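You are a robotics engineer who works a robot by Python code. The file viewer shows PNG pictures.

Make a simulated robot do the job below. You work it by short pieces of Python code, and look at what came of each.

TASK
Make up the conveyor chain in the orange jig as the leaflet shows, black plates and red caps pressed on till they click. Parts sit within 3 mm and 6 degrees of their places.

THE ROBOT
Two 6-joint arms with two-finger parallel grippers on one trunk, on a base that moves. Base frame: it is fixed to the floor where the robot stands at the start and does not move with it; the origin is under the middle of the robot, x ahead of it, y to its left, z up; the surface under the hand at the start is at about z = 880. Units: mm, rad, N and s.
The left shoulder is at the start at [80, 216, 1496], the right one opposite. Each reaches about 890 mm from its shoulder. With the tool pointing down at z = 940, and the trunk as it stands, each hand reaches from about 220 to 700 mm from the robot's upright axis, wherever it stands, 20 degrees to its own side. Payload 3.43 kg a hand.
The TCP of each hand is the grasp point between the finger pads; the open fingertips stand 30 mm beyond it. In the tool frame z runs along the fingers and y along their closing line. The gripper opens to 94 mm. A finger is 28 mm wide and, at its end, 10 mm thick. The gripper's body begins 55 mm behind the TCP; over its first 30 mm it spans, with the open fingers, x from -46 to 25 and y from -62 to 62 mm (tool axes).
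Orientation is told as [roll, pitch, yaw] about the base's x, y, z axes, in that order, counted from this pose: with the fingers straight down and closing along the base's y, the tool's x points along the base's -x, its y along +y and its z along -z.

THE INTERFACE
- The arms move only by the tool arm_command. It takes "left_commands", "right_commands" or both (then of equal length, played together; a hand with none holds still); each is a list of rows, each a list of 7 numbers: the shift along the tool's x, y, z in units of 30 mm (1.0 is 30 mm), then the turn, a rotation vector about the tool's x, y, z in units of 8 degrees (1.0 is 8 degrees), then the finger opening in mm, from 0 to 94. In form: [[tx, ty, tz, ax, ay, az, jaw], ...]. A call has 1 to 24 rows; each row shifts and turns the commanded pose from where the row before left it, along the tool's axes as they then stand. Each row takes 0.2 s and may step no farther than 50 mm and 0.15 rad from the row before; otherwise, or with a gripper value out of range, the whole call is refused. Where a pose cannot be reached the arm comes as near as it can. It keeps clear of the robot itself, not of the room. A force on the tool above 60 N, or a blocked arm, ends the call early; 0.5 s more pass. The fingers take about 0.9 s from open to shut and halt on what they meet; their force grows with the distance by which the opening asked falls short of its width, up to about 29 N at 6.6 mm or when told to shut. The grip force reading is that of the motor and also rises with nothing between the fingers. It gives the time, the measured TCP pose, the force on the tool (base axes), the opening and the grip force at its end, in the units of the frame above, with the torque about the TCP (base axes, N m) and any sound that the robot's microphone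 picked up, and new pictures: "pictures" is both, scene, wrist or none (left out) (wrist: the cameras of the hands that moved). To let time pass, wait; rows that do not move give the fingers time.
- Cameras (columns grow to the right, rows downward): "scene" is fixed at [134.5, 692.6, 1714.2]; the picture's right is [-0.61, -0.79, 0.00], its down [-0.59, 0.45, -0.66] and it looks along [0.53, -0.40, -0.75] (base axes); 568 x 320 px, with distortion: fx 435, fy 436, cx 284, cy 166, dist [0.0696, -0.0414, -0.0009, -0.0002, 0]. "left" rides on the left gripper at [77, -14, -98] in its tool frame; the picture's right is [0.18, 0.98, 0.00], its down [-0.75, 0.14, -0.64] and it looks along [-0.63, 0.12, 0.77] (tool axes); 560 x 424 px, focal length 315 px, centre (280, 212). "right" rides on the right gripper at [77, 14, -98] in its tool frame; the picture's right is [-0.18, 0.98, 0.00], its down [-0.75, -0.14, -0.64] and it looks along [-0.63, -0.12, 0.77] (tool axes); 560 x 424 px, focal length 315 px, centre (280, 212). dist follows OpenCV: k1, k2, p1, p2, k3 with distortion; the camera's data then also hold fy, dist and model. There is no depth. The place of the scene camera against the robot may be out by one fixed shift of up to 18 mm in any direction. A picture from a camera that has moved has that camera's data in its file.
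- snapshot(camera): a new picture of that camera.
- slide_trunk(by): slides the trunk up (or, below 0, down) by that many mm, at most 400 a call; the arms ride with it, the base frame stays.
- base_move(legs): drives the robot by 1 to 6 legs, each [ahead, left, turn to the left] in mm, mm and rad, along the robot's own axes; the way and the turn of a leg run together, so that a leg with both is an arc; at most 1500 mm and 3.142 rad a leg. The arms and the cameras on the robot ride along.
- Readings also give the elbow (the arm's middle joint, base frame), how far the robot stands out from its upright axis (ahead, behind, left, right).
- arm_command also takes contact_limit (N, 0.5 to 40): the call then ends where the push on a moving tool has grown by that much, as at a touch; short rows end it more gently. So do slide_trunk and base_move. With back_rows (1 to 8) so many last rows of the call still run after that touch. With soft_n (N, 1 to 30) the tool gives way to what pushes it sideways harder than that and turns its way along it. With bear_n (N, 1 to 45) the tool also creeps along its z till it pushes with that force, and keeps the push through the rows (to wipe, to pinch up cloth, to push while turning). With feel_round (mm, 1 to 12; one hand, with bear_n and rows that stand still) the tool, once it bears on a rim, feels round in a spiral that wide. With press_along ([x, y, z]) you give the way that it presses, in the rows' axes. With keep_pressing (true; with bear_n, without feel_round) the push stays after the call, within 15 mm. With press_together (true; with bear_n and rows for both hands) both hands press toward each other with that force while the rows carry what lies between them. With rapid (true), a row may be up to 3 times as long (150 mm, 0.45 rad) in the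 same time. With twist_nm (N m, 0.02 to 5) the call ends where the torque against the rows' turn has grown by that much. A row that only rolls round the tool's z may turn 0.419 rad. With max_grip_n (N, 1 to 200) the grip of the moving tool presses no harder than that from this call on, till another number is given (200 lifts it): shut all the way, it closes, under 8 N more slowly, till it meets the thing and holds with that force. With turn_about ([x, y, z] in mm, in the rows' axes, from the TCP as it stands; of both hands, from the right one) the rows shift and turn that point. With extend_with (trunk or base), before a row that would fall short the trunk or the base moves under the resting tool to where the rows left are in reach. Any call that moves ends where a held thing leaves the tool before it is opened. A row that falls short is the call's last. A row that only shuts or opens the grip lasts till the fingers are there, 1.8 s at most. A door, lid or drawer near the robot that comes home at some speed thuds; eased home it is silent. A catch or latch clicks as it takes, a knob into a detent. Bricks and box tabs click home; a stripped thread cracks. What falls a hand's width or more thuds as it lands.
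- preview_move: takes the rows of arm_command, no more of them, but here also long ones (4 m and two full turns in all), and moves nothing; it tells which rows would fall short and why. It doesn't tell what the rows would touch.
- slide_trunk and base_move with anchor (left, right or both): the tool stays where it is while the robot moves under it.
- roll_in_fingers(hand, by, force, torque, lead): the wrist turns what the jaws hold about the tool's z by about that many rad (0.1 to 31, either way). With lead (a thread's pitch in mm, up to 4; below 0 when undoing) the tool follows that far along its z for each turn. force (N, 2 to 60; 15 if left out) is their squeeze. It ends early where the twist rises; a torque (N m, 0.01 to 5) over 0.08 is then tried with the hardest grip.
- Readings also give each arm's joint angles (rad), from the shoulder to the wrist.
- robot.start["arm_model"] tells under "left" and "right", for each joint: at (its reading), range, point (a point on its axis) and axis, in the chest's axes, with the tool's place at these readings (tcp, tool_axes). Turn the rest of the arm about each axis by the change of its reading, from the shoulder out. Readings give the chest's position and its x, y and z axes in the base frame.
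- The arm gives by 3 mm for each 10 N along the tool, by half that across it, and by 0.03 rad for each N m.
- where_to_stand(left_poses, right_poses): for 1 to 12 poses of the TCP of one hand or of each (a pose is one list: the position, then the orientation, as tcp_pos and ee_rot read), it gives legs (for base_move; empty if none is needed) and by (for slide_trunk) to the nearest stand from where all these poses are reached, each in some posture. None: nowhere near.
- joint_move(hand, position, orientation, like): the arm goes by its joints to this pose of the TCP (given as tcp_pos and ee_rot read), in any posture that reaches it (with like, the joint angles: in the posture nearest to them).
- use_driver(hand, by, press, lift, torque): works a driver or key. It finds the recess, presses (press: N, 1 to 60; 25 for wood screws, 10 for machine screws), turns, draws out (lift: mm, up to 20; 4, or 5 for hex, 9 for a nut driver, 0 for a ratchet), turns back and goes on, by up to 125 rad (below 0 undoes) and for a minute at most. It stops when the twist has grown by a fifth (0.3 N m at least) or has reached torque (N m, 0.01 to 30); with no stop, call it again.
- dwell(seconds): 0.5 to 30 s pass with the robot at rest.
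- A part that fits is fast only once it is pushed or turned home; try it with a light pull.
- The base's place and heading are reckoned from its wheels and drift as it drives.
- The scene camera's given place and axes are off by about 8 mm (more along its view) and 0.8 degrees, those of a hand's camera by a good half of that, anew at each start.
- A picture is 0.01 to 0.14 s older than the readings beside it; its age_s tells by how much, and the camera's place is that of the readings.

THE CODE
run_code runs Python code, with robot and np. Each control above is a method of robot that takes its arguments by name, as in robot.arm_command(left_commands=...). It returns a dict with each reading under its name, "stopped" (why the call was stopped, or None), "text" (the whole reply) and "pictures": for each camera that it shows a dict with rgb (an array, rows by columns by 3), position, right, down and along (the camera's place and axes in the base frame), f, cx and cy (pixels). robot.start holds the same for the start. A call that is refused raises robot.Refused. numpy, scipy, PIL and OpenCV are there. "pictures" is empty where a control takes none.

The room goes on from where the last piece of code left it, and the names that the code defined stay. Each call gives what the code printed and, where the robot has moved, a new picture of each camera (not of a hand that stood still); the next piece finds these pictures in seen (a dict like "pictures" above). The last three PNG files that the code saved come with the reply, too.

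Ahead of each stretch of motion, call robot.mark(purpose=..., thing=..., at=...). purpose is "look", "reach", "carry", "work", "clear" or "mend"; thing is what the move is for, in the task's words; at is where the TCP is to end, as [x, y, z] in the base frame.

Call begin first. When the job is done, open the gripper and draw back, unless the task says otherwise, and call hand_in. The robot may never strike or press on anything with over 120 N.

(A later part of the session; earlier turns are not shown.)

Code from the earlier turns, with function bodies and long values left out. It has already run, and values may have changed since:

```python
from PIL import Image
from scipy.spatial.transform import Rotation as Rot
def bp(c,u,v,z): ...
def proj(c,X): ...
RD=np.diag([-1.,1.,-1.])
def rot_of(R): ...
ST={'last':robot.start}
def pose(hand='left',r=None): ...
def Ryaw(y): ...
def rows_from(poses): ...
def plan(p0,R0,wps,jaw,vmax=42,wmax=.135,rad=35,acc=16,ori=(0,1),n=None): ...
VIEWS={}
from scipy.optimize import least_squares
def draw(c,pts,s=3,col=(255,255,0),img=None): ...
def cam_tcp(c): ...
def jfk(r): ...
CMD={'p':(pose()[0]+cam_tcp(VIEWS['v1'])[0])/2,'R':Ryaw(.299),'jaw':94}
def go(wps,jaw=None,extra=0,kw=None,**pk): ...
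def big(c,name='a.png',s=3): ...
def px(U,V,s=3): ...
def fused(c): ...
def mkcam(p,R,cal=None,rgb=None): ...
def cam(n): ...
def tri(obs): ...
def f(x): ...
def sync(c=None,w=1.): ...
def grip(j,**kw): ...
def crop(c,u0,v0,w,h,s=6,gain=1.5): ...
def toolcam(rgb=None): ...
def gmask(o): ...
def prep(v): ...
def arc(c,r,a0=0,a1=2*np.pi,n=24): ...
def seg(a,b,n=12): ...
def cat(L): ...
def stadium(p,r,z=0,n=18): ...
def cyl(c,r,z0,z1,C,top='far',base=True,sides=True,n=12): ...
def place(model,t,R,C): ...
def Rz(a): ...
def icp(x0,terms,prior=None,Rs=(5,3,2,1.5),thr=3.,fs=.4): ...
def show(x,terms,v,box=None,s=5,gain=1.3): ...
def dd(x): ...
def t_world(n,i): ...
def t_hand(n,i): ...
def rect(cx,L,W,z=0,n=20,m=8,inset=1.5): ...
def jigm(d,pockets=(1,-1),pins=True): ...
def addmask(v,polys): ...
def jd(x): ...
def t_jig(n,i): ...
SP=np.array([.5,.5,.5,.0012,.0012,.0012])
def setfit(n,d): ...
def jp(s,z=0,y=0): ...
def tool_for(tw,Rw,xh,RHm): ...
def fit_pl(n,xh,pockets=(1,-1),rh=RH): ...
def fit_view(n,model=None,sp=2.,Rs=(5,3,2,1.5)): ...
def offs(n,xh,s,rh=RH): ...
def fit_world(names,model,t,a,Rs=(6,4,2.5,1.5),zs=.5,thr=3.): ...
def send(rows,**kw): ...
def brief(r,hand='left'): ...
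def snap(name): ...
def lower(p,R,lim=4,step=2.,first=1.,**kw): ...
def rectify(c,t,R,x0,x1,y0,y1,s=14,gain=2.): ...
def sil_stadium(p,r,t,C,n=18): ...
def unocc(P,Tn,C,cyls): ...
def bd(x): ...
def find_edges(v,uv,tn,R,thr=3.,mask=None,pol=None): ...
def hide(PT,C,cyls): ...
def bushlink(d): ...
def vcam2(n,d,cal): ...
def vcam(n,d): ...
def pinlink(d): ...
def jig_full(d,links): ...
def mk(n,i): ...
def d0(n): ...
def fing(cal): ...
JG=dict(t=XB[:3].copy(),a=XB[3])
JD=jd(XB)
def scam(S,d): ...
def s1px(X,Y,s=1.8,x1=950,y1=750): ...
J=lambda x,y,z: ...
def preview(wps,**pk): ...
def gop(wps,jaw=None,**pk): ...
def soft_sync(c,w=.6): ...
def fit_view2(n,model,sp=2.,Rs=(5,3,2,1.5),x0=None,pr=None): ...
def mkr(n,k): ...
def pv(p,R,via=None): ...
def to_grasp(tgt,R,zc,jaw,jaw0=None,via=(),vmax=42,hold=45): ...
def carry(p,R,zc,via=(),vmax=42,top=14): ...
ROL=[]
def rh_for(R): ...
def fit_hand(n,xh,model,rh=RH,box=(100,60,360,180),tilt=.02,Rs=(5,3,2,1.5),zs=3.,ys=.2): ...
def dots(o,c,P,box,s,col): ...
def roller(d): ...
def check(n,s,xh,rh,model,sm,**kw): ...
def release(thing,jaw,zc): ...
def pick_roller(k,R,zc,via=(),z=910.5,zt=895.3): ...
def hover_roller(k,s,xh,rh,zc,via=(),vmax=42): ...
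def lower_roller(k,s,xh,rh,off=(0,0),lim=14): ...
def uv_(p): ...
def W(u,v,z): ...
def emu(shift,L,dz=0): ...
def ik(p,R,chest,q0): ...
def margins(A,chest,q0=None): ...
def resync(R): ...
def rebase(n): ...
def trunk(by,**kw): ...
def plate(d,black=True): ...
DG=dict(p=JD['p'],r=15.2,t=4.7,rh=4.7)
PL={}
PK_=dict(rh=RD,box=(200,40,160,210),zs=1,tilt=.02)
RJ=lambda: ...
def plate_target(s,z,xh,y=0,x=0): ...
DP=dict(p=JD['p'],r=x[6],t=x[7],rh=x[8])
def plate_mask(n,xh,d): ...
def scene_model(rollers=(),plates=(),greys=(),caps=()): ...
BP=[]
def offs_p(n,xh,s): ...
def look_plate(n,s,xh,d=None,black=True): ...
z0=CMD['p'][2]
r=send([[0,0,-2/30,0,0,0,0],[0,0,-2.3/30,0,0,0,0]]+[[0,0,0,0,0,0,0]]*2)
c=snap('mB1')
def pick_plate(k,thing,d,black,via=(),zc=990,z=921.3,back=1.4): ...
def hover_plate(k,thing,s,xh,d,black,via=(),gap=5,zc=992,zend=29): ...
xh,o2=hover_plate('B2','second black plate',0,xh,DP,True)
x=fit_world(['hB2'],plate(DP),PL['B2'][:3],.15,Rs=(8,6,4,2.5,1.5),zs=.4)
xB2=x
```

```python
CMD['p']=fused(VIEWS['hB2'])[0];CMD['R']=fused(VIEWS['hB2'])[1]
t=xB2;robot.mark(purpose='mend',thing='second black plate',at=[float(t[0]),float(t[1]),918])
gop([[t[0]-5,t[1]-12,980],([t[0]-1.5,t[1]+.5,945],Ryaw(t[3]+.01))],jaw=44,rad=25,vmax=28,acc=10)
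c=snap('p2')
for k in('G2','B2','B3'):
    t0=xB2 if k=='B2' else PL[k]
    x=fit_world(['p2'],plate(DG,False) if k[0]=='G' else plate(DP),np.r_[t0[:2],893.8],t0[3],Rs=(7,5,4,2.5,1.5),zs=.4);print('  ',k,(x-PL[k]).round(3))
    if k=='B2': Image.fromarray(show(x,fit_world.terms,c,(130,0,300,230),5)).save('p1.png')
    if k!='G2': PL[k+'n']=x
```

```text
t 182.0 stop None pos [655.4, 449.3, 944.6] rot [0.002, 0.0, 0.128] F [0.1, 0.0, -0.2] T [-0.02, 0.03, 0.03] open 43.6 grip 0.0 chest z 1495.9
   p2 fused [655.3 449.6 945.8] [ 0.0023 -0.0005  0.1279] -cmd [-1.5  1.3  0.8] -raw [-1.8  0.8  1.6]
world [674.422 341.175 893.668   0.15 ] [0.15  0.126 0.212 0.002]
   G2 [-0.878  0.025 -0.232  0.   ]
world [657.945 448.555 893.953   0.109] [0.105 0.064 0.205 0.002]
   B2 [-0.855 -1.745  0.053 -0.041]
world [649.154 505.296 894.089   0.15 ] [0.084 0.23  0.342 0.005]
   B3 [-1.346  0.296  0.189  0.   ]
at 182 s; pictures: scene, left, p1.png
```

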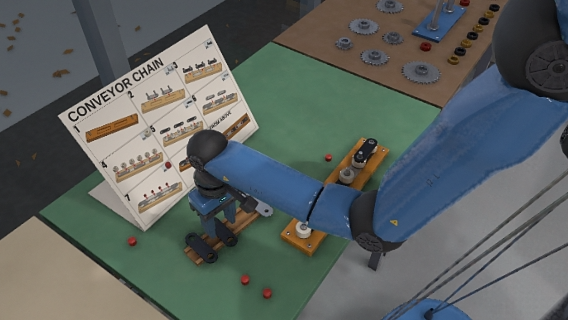

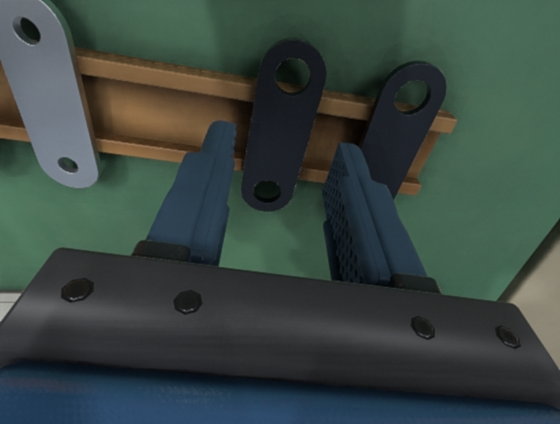

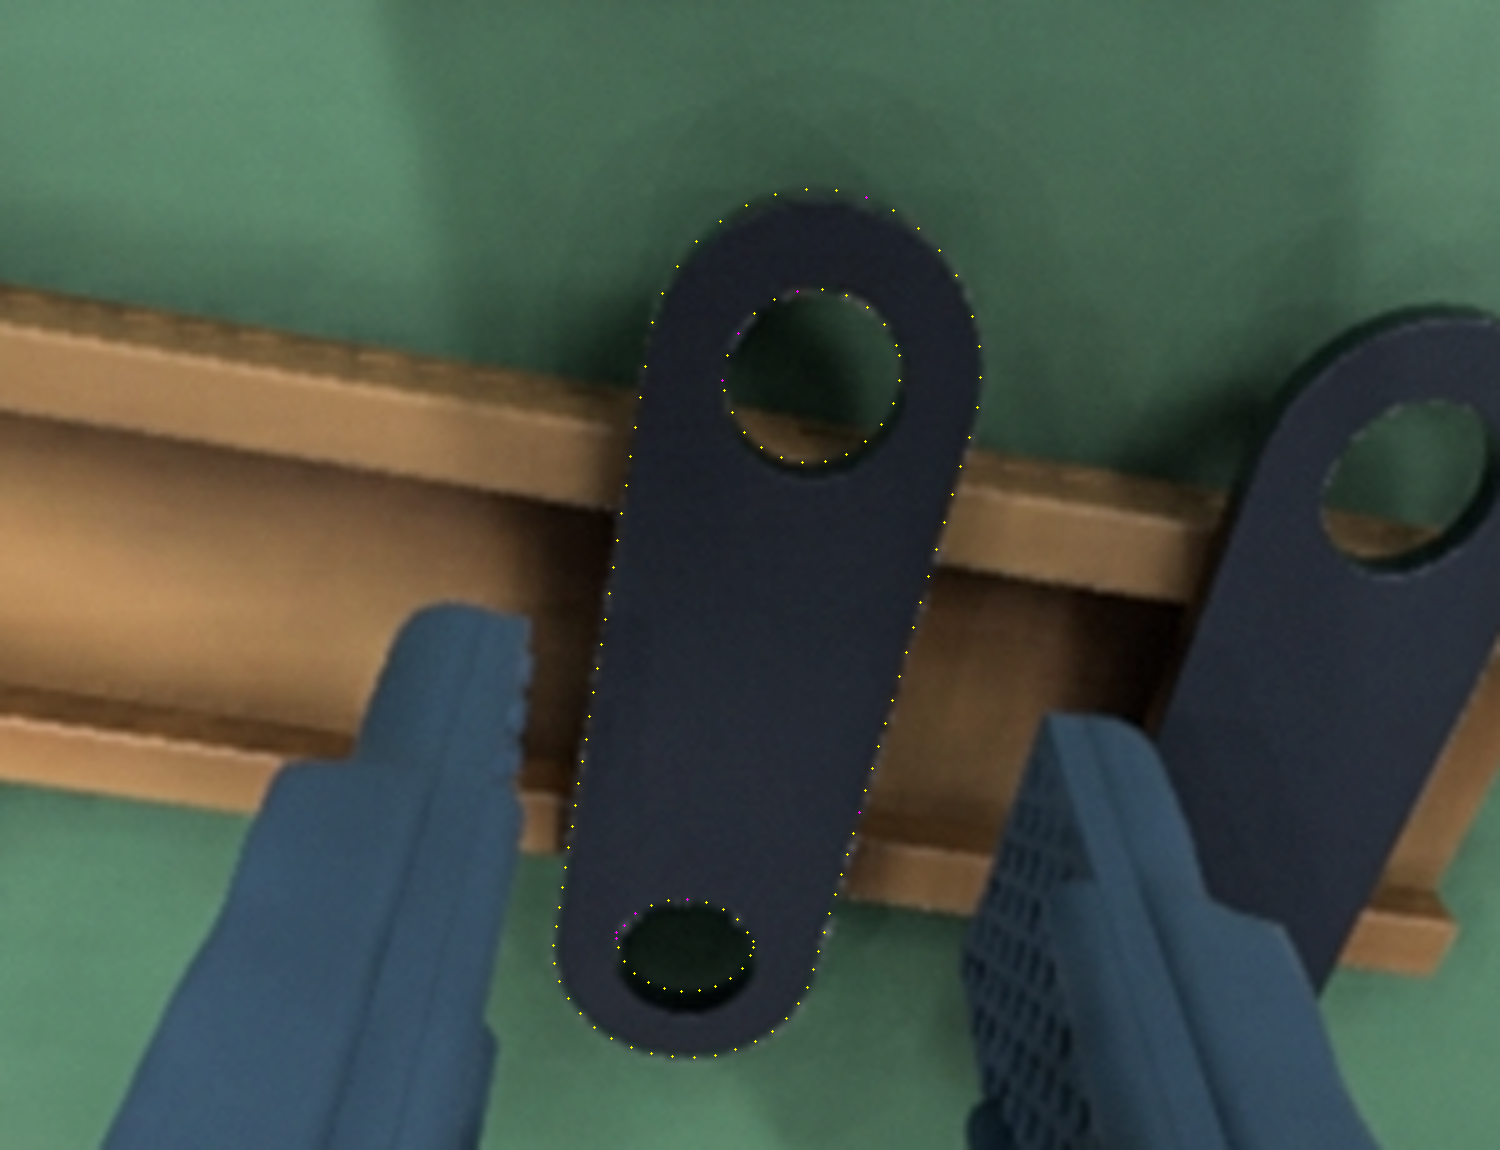

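```python
soft_sync(c,.7);t=PL['B2n']
r=lower(np.array([656.6,448.4,918.]),Ryaw(.148),4,step=5,first=5)
r=grip(0);assert 26<r['left_opening']<32
c=snap('gB2b');p,Q=fused(c);soft_sync(c,.4)
x0=np.r_[Q.T@(t[:3]-p),0,0,0];x0[1]=.3
xh,o0=fit_hand('gB2b',x0,plate(DP),**PK_)
def hover_plate(k,thing,s,xh,d,black,via=(),gap=5,zc=990,zend=29,purpose='carry'):
    p,R=plate_target(s,44+4.1+gap,xh)
    robot.mark(purpose=purpose,thing=thing,at=[float(p[0]),float(p[1]),float(p[2]-48.1-gap+zend)])
    q=CMD['p'].copy();wps=[[q[0],q[1],zc-6],*via,p+[0,0,14],(p,R)];pk=dict(rad=25,ori=('d',25,15),vmax=42,acc=11)
    assert preview(wps,**pk)
    CMD['p']=q+[0,0,7];A=plan(CMD['p'],CMD['R'],wps,0,**pk)
    A=[(q,CMD['R'],0),(q+[0,0,1],CMD['R'],0),(q+[0,0,3],CMD['R'],0)]+A
    r=send(rows_from(A));CMD['p'],CMD['R']=A[-1][:2]
    if r['stopped']: sync();raise RuntimeError('stopped')
    return look_plate('h'+k,s,xh,d,black)
xh,o2=hover_plate('B2b','second black plate',0,xh,DP,True);Image.fromarray(o2).save('p2.png')
```

```text
t 183.7 stop None pos [658.3, 449.0, 918.2] rot [0.001, -0.001, 0.151] F [0.0, 0.2, 0.3] T [0.01, 0.03, 0.04] open 43.6 grip 0.0 chest z 1495.9
t 185.3 stop None pos [658.6, 449.1, 918.4] rot [0.001, 0.001, 0.151] F [0.5, 0.8, -0.3] T [-0.03, 0.02, -0.02] open 29.3 grip 29.0 chest z 1495.9
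   gB2b fused [658.3 448.3 918.4] [0.0012 0.0011 0.1518] -cmd [ 1.7 -0.1  0.4] -raw [0.4 0.2 1.8]
in hand [0.14, 0.238, 24.018, 0.002, 0.005, -0.002] [0.144 0.113 0.37  0.014 0.006 0.003]
t 189.6 stop None pos [595.3, 157.2, 972.7] rot [0.003, 0.005, -1.257] F [0.0, -0.7, 0.1] T [0.0, -0.03, 0.0] open 29.3 grip 28.9 chest z 1495.9
   hB2b fused [595.3 157.4 972.7] [ 0.0029  0.0036 -1.2575] -cmd [ 2.8 -2.   0. ] -raw [ 1.8 -1.6  2.1]
in hand [-0.119, 0.396, 24.901, 0.002, -0.007, 0.0] [0.134 0.093 0.344 0.013 0.006 0.002]
view corr [ 1.9876  1.2852 -0.8511  0.001  -0.0004  0.0017] [0.1298 0.1221 0.212  0.0016 0.0015 0.001 ]
plate in jig frame [-2.29 -4.61 51.4 ] [-0.0015  0.0025  0.0071]
at 190 s; pictures: scene, left, p1.png, p2.png
```

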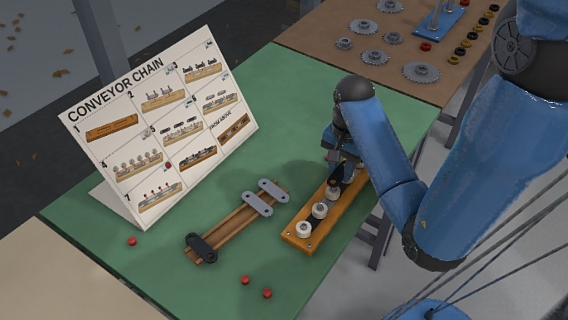

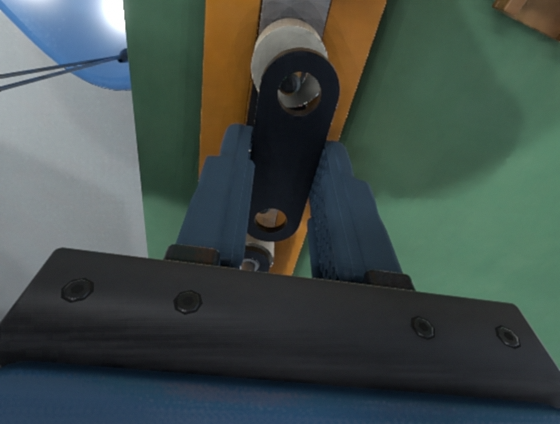

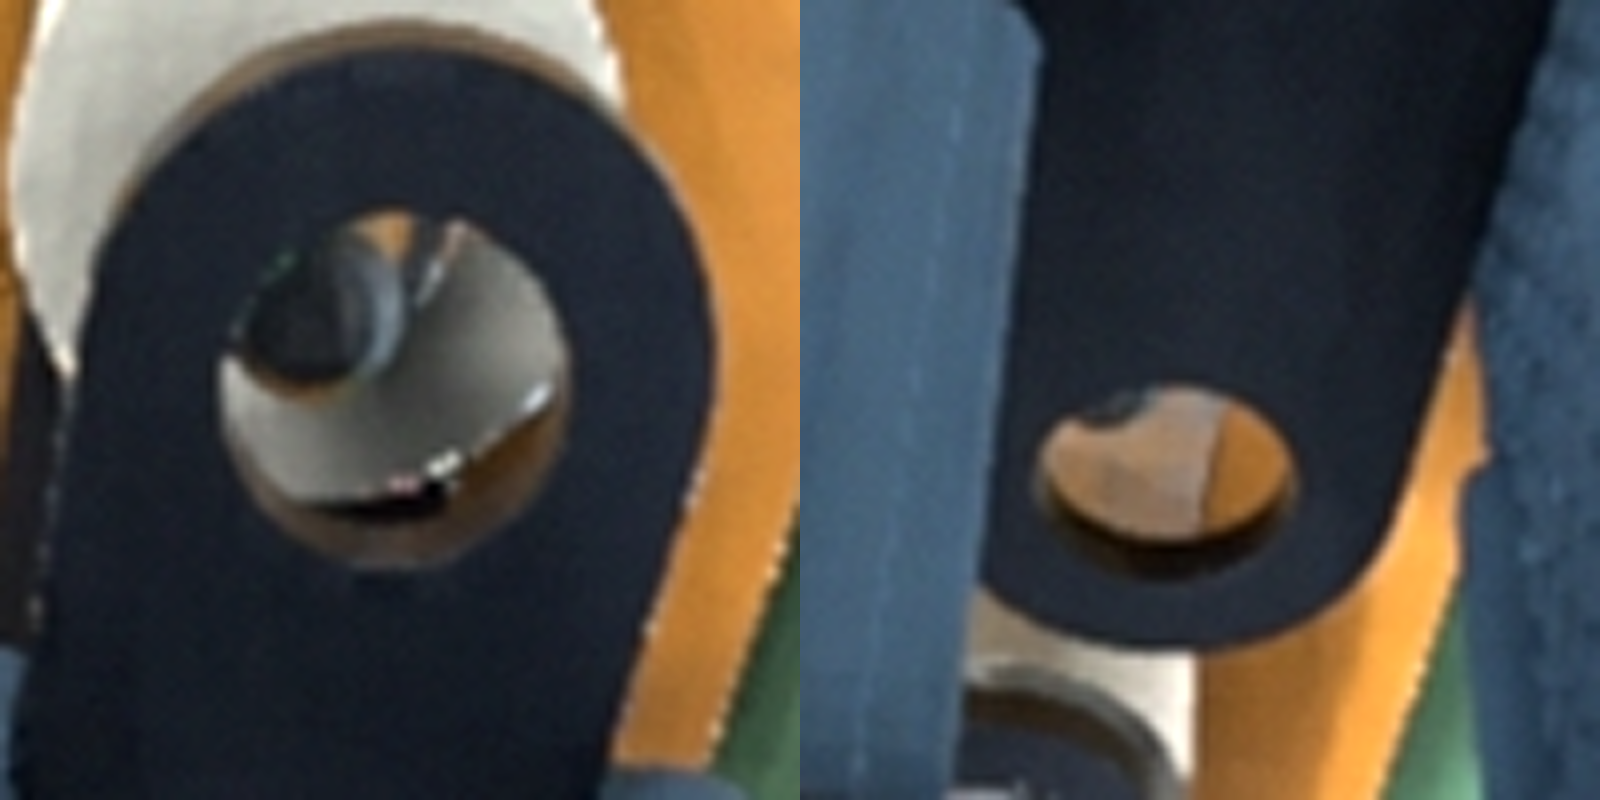

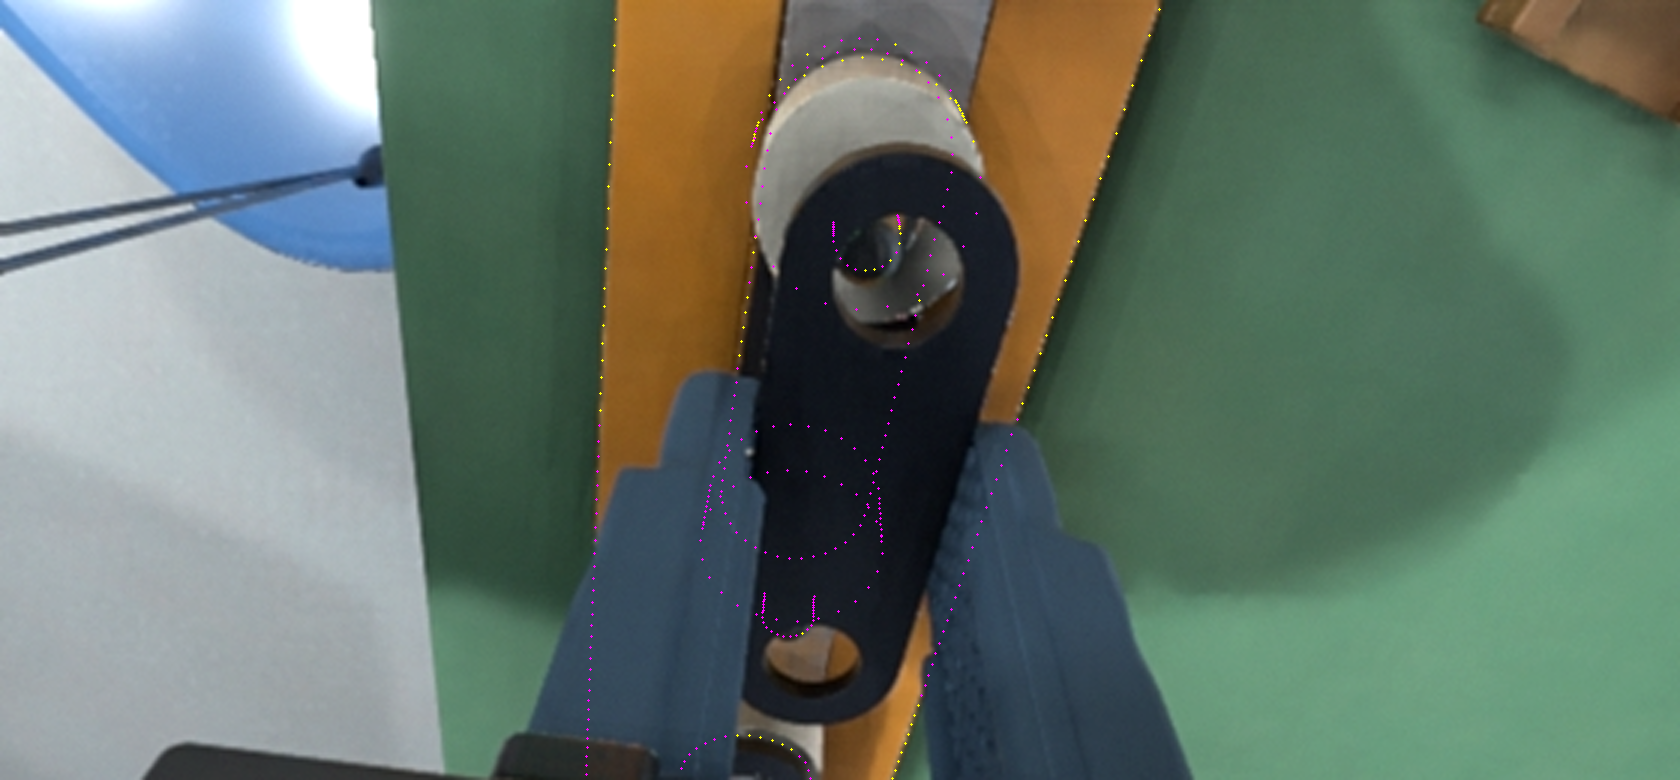

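```python
def fit_view(n,model=None,sp=2.,Rs=(5,3,2,1.5),starts=(0,)):
    v=VIEWS[n];model=model or jigm(JD)
    def fn(x):
        c=vcam(n,x);return (c,*place(model,JG['t'],Rz(JG['a']),c['position']))
    terms=[(v,fn)];best=None
    for s0 in starts:
        d=icp(np.r_[Rz(JG['a'])[:,0]*s0,0,0,0],terms,prior=lambda x:x/(SP*[sp,sp,min(sp,1.5),1.5,1.5,1.5]),Rs=Rs)
        E,nn,ok=icp.ob[0];c,P,_=fn(d);e=((proj(c,P[ok])-E[ok])*nn[ok]).sum(1);sc=np.exp(-(e/.7)**2).sum()
        if len(starts)>1: print('   start',s0,d[:3].round(2),round(sc,1))
        if best is None or sc>best[0]: best=(sc,d,icp.ob,icp.sd)
    _,d,icp.ob,sd=best;setfit(n,d);print('view corr',d.round(4),sd.round(4))
    return show(d,terms,v,(0,0,560,280),3)
o2=fit_view('hB2b',scene_model(ROL,BP),sp=4,starts=(0,2,4));offs_p('hB2b',xh,0);Image.fromarray(o2).save('p2.png');print(rot_of(CMD['R']))
```

```text
start 0 [ 1.97  1.35 -0.84] 79.1
   start 2 [ 1.86  1.49 -0.89] 79.6
   start 4 [ 1.49  2.65 -0.49] 72.6
view corr [ 1.8562  1.4921 -0.8867  0.0012 -0.0009  0.0021] [0.138  0.1425 0.193  0.0016 0.0015 0.001 ]
plate in jig frame [-2.05 -4.56 51.37] [-0.002   0.0024  0.0075]
[ 0.          0.         -1.26486773]
at 190 s; pictures: p2.png
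```

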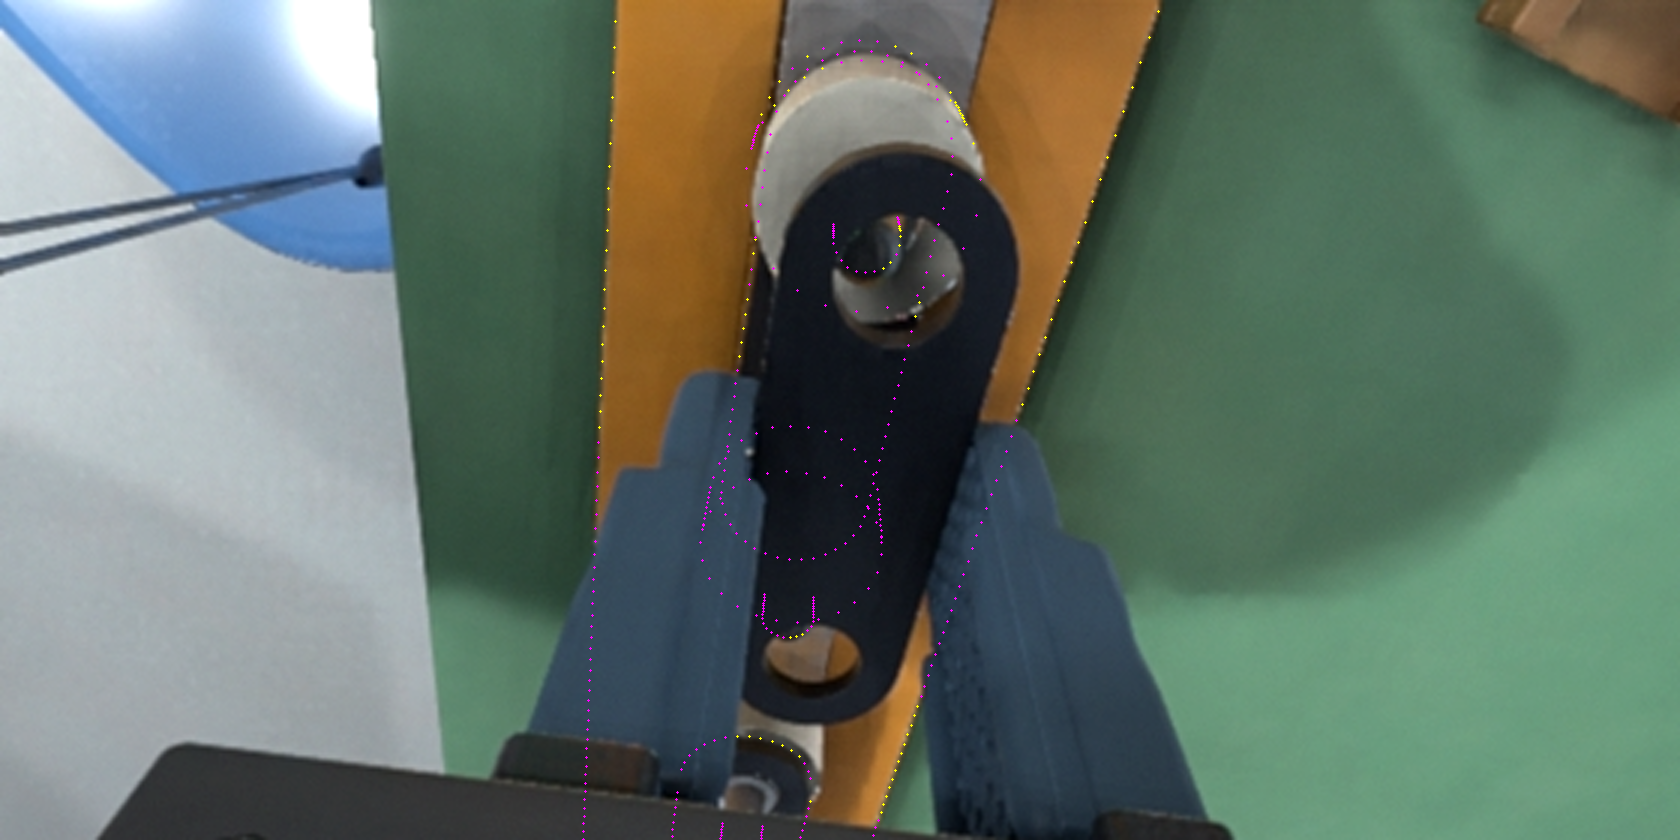

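```python
c=cam('hB2b');X=bp(c,289.75,84.5,JG['t'][2]+43.3);print(Rz(JG['a']).T@(X-jp(.5)))
v=VIEWS['hB2b'];soft_sync(v,.85)
CMD['R']=CMD['R']@Rot.from_rotvec(.7*Rot.from_matrix(CMD['R'].T@v['fit'][1]).as_rotvec()).as_matrix()
p,R=plate_target(0,29.2+4.1+1.5,xh,y=0,x=-.7)
r=lower(p,R,6,step=4,first=1)
xh,o2=look_plate('iB2',0,xh);Image.fromarray(o2).save('p2.png')
```

```text
[-1.90282771 -1.0153508  43.3       ]
t 191.0 stop None pos [590.9, 157.7, 956.2] rot [-0.003, 0.0, -1.263] F [-0.2, -0.1, -0.5] T [-0.01, 0.01, 0.0] open 29.3 grip 28.7 chest z 1495.9
   iB2 fused [591.4 158.6 956.3] [-0.0032 -0.0009 -1.2646] -cmd [-1.1 -0.3  1.1] -raw [ 2.  -0.3  2.4]
in hand [-0.094, 0.279, 24.713, -0.0, -0.003, 0.0] [0.139 0.093 0.38  0.014 0.007 0.002]
view corr [ 0.9543 -0.1324 -0.1129  0.0002 -0.0001  0.    ] [0.1173 0.1329 0.3801 0.0017 0.0017 0.0018]
plate in jig frame [-1.06  0.44 35.97] [ 0.003   0.0041 -0.0018]
at 191 s; pictures: scene, left, p1.png, p2.png
```

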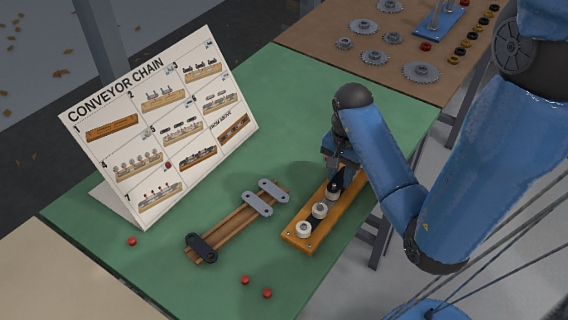

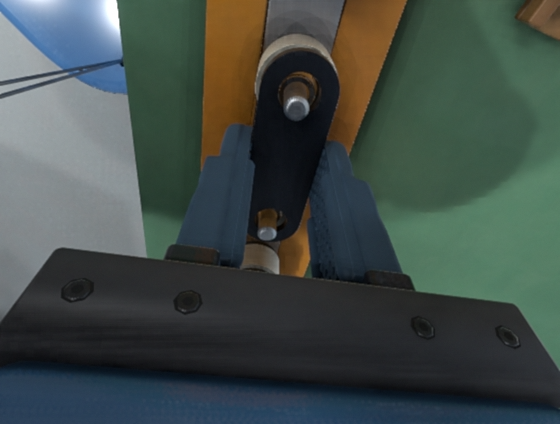

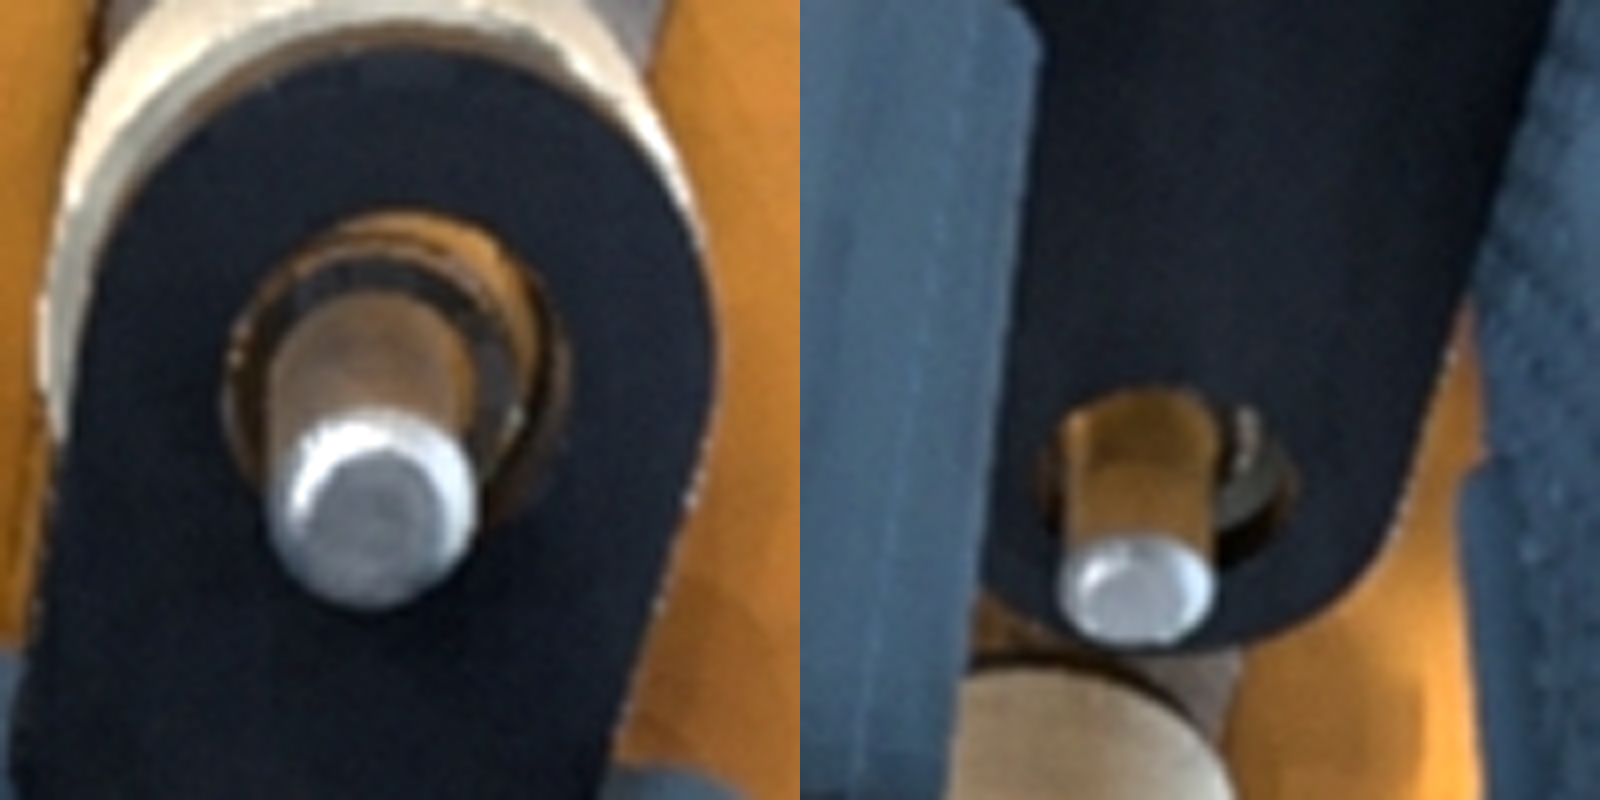

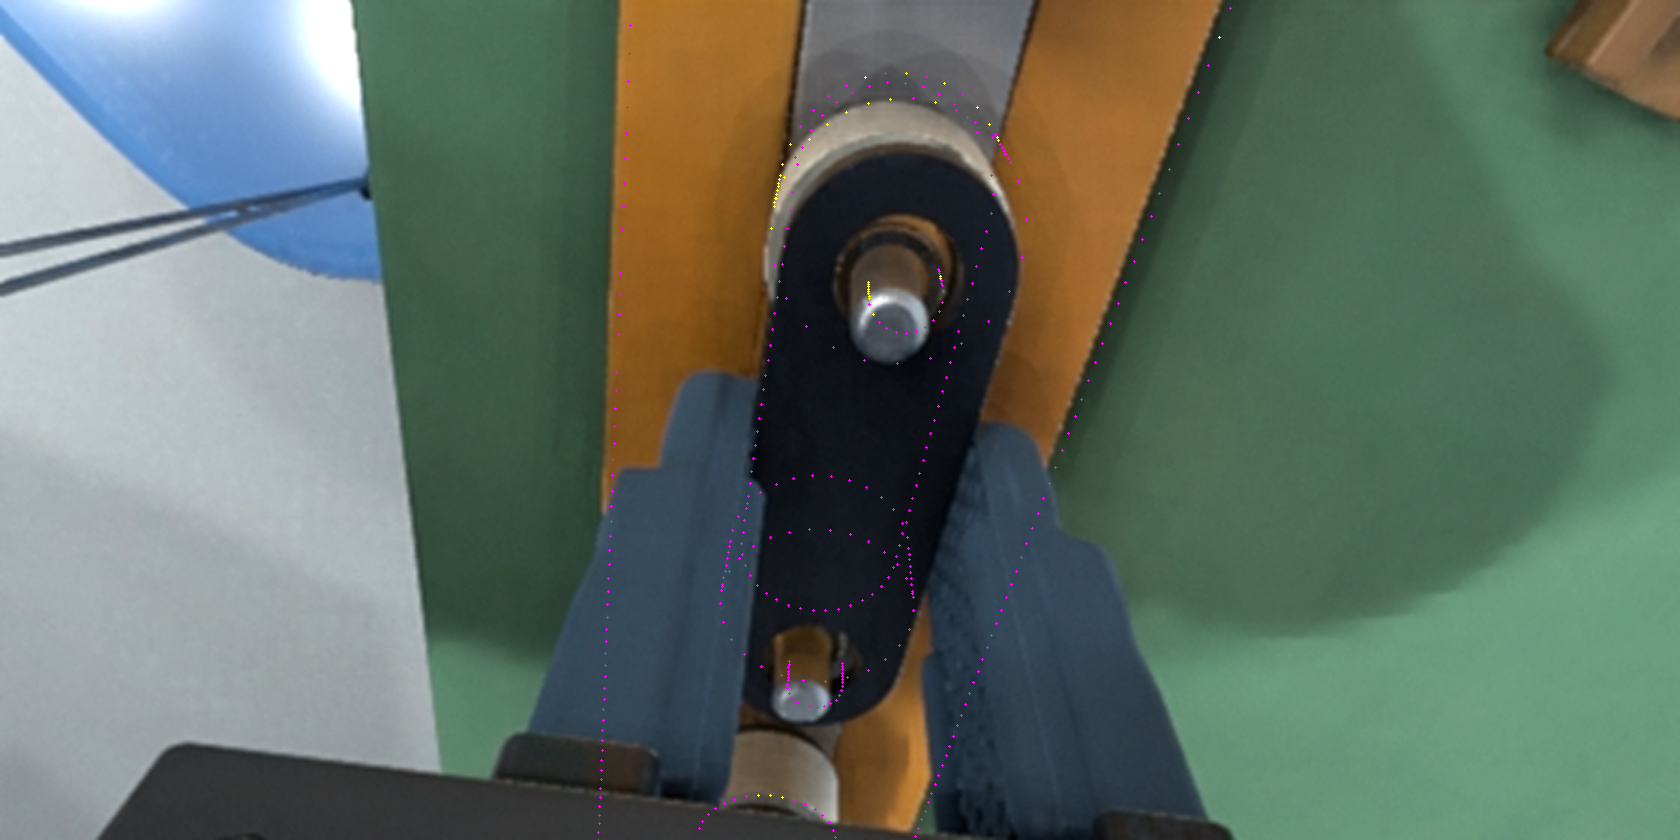

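```python
def rel_pins(n,xh,uvs=None,x0=None,kinds=('pin','pin'),Rs=(3,2,1.5),zs=1.5):
    """pose of the two pins (near the camera first) in the held plate's frame; z is that of the tall pins' tops"""
    v=VIEWS[n];c=toolcam();Rp=Rot.from_rotvec(xh[3:]).as_matrix()@RD;p=JD['p'];Rv=RD@Rz(xh[5]*-1)
    def pts(x): return [np.array([x[0]+s*p/2*np.cos(x[3]),x[1]+s*p/2*np.sin(x[3]),x[2]]) for s in(-1,1)]
    if uvs is not None:
        x0=least_squares(lambda x:np.concatenate([proj(c,xh[:3]+Rp@(q-[0,0,0 if k=='pin' else 14.1]))[0]-u for q,u,k in zip(pts(x),uvs,kinds)]),np.array([0,0,8.,0])).x;print('by hand',x0.round(3))
    def fn(x):
        C=Rp.T@(c['position']-xh[:3]);L=[]
        for q,k in zip(pts(x),kinds):
            L.append(cyl(q[:2],4.35,q[2]-4,q[2],C,base=False,n=16) if k=='pin' else arc(q-[0,0,14.1],4.7,n=20))
        P,Tn=cat(L);return c,P@Rp.T+xh[:3],Tn@Rp.T
    keep=v.pop('mask',None);terms=[(v,fn)];x=icp(x0,terms,prior=lambda x:np.r_[(x[2]-x0[2])/zs,x[3]/.03],Rs=Rs)
    print('pins in plate frame',x.round(3),icp.sd.round(3));o=np.hstack([show(x,terms,v,(250,45,100,100),7,1.6),show(x,terms,v,(225,160,100,100),7,1.6)])
    if keep is not None: v['mask']=keep
    return x,o
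xp,o=rel_pins('iB2',xh,[(296.0,107.9),(266.6,233.25)]);Image.fromarray(o).save('p1.png')
o2=fit_view('iB2',scene_model(ROL,BP),sp=6,starts=(3,5),Rs=(7,5,3,2,1.5));offs_p('iB2',xh,0);Image.fromarray(o2).save('p2.png')
```

```text
by hand [ 2.981 -0.803  6.501 -0.006]
pins in plate frame [ 3.043 -0.706  7.031 -0.014] [0.227 0.077 0.344 0.002]
   start 3 [ 1.57  3.2  -0.47] 52.1
   start 5 [ 1.57  3.2  -0.47] 52.0
view corr [ 1.5693  3.1967 -0.4669  0.0004 -0.0005  0.0004] [0.1213 0.1413 0.2031 0.0017 0.0015 0.0013]
plate in jig frame [ 1.93 -1.17 35.62] [ 0.0025  0.0041 -0.0013]
at 191 s; pictures: p1.png, p2.png
```

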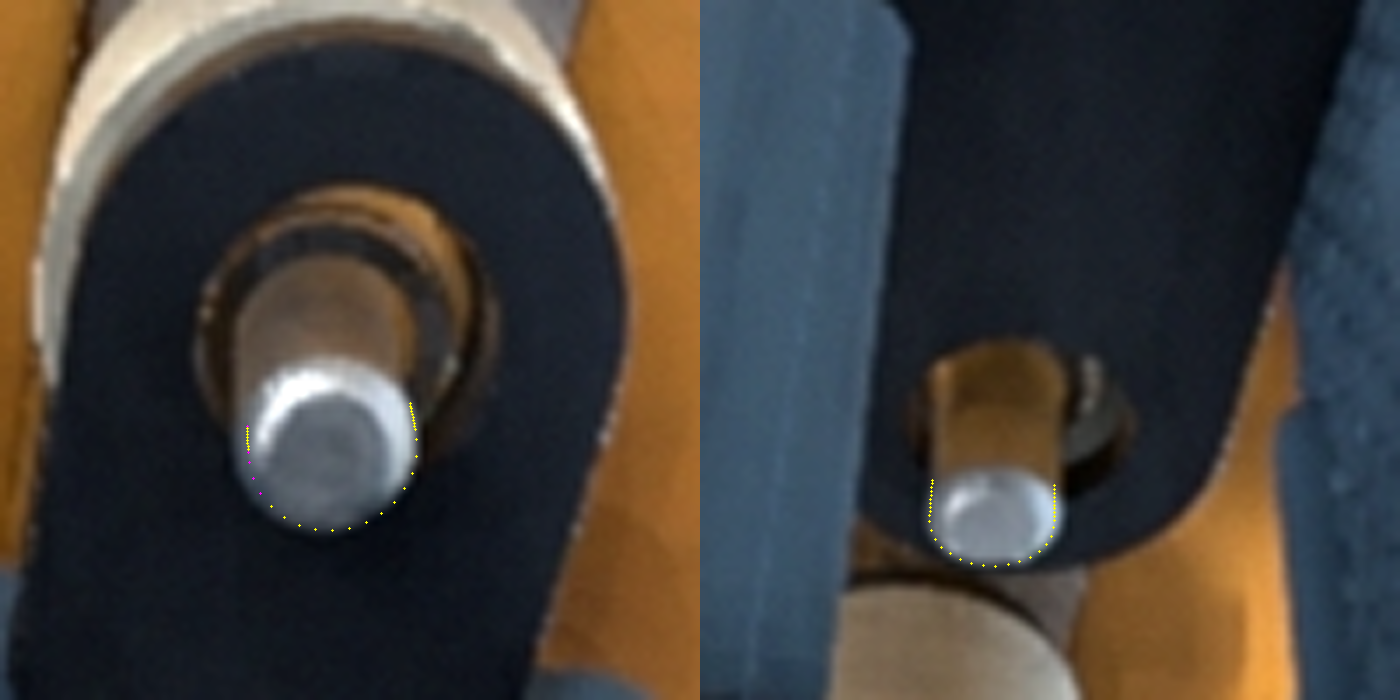

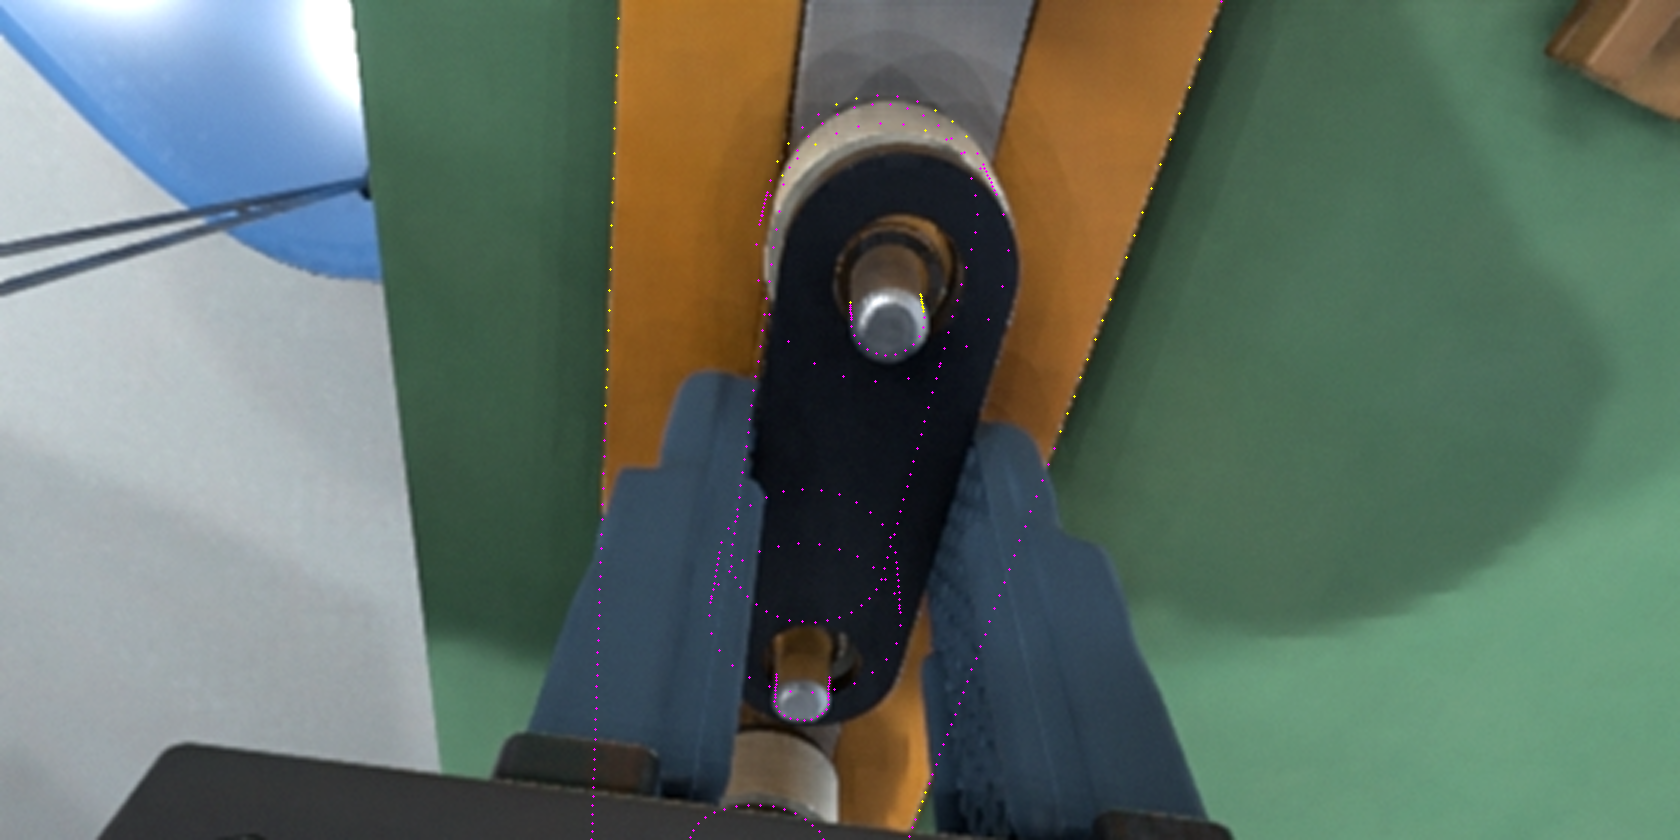

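```python
def shift_plate(xh,d,yaw,dz):
    Rp=CMD['R']@Rot.from_rotvec(xh[3:]).as_matrix()@RD
    w=Rp@np.array([d[0],d[1],0]);w[2]=dz
    return CMD['p']+w,Rz(yaw)@CMD['R']
p,R=shift_plate(xh,(2.6,-.6),-.007,-9)
r=lower(p,R,12,step=1.8,first=.5)
c=snap('jB2');xh,o=fit_hand('jB2',xh,plate(DP),**dict(PK_,Rs=(3,2,1.5)))
xp,o=rel_pins('jB2',xh,x0=np.array([0,0,14.,0]),Rs=(8,6,4,2.5,1.5),zs=3);Image.fromarray(o).save('p1.png')
```

```text
t 192.6 stop None pos [591.3, 157.3, 948.4] rot [0.0, 0.002, -1.273] F [-0.3, 0.7, 3.4] T [0.09, -0.09, -0.07] open 29.3 grip 28.7 chest z 1495.9
   >> heard: snap
   jB2 fused [590.8 157.1 949.4] [ 0.0002  0.0009 -1.2739] -cmd [-1.8  0.8  3.2] -raw [1.3 0.9 4.5]
in hand [-0.163, 0.373, 24.973, 0.002, -0.003, 0.001] [0.141 0.087 0.334 0.013 0.006 0.002]
pins in plate frame [ 0.553  0.63  14.712 -0.001] [0.212 0.08  0.319 0.002]
at 193 s; pictures: scene, left, p1.png
```

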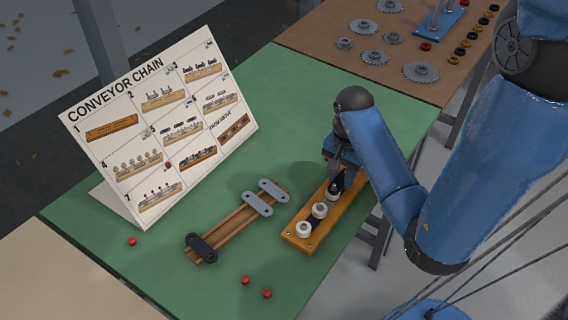

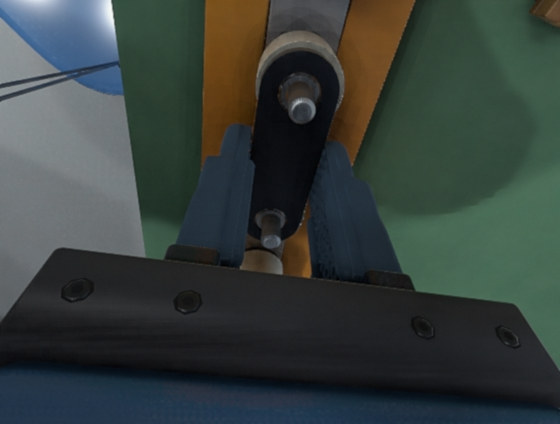

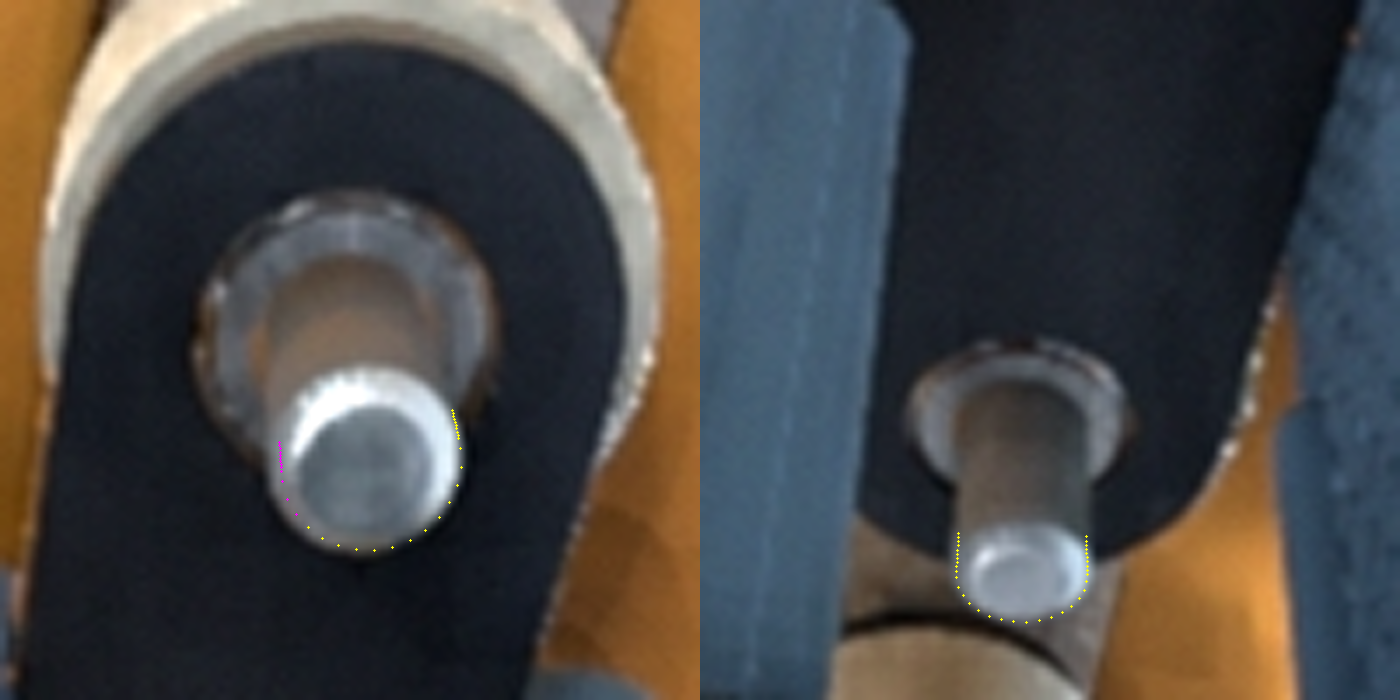

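```python
robot.mark(purpose='work',thing='second black plate',at=[591,157,949])
z0=fused(c)[0][2]
go([CMD['p']+[0,0,6.5]],vmax=3,acc=3,extra=2);print(ST['last'].get('left_mean force'))
c=snap('mB2');print('rise',fused(c)[0][2]-z0)
xp,o=rel_pins('mB2',xh,x0=np.array([.5,.5,12.,0]),Rs=(6,4,2.5,1.5),zs=3);Image.fromarray(o).save('p1.png')
```

```text
t 193.6 stop None pos [590.3, 156.8, 952.3] rot [-0.004, -0.001, -1.273] F [-1.4, -0.4, -2.8] T [-0.01, 0.01, 0.03] open 29.3 grip 29.6 chest z 1495.9
[1.16, 0.09, -2.51]
   mB2 fused [590.2 156.4 952.6] [-0.0046 -0.0007 -1.2737] -cmd [-2.5  0.1 -0.1] -raw [0.6 0.2 1.2]
rise 3.202833465263211
pins in plate frame [ 0.515  0.247 10.858 -0.005] [0.204 0.077 0.325 0.002]
at 194 s; pictures: scene, left, p1.png
```

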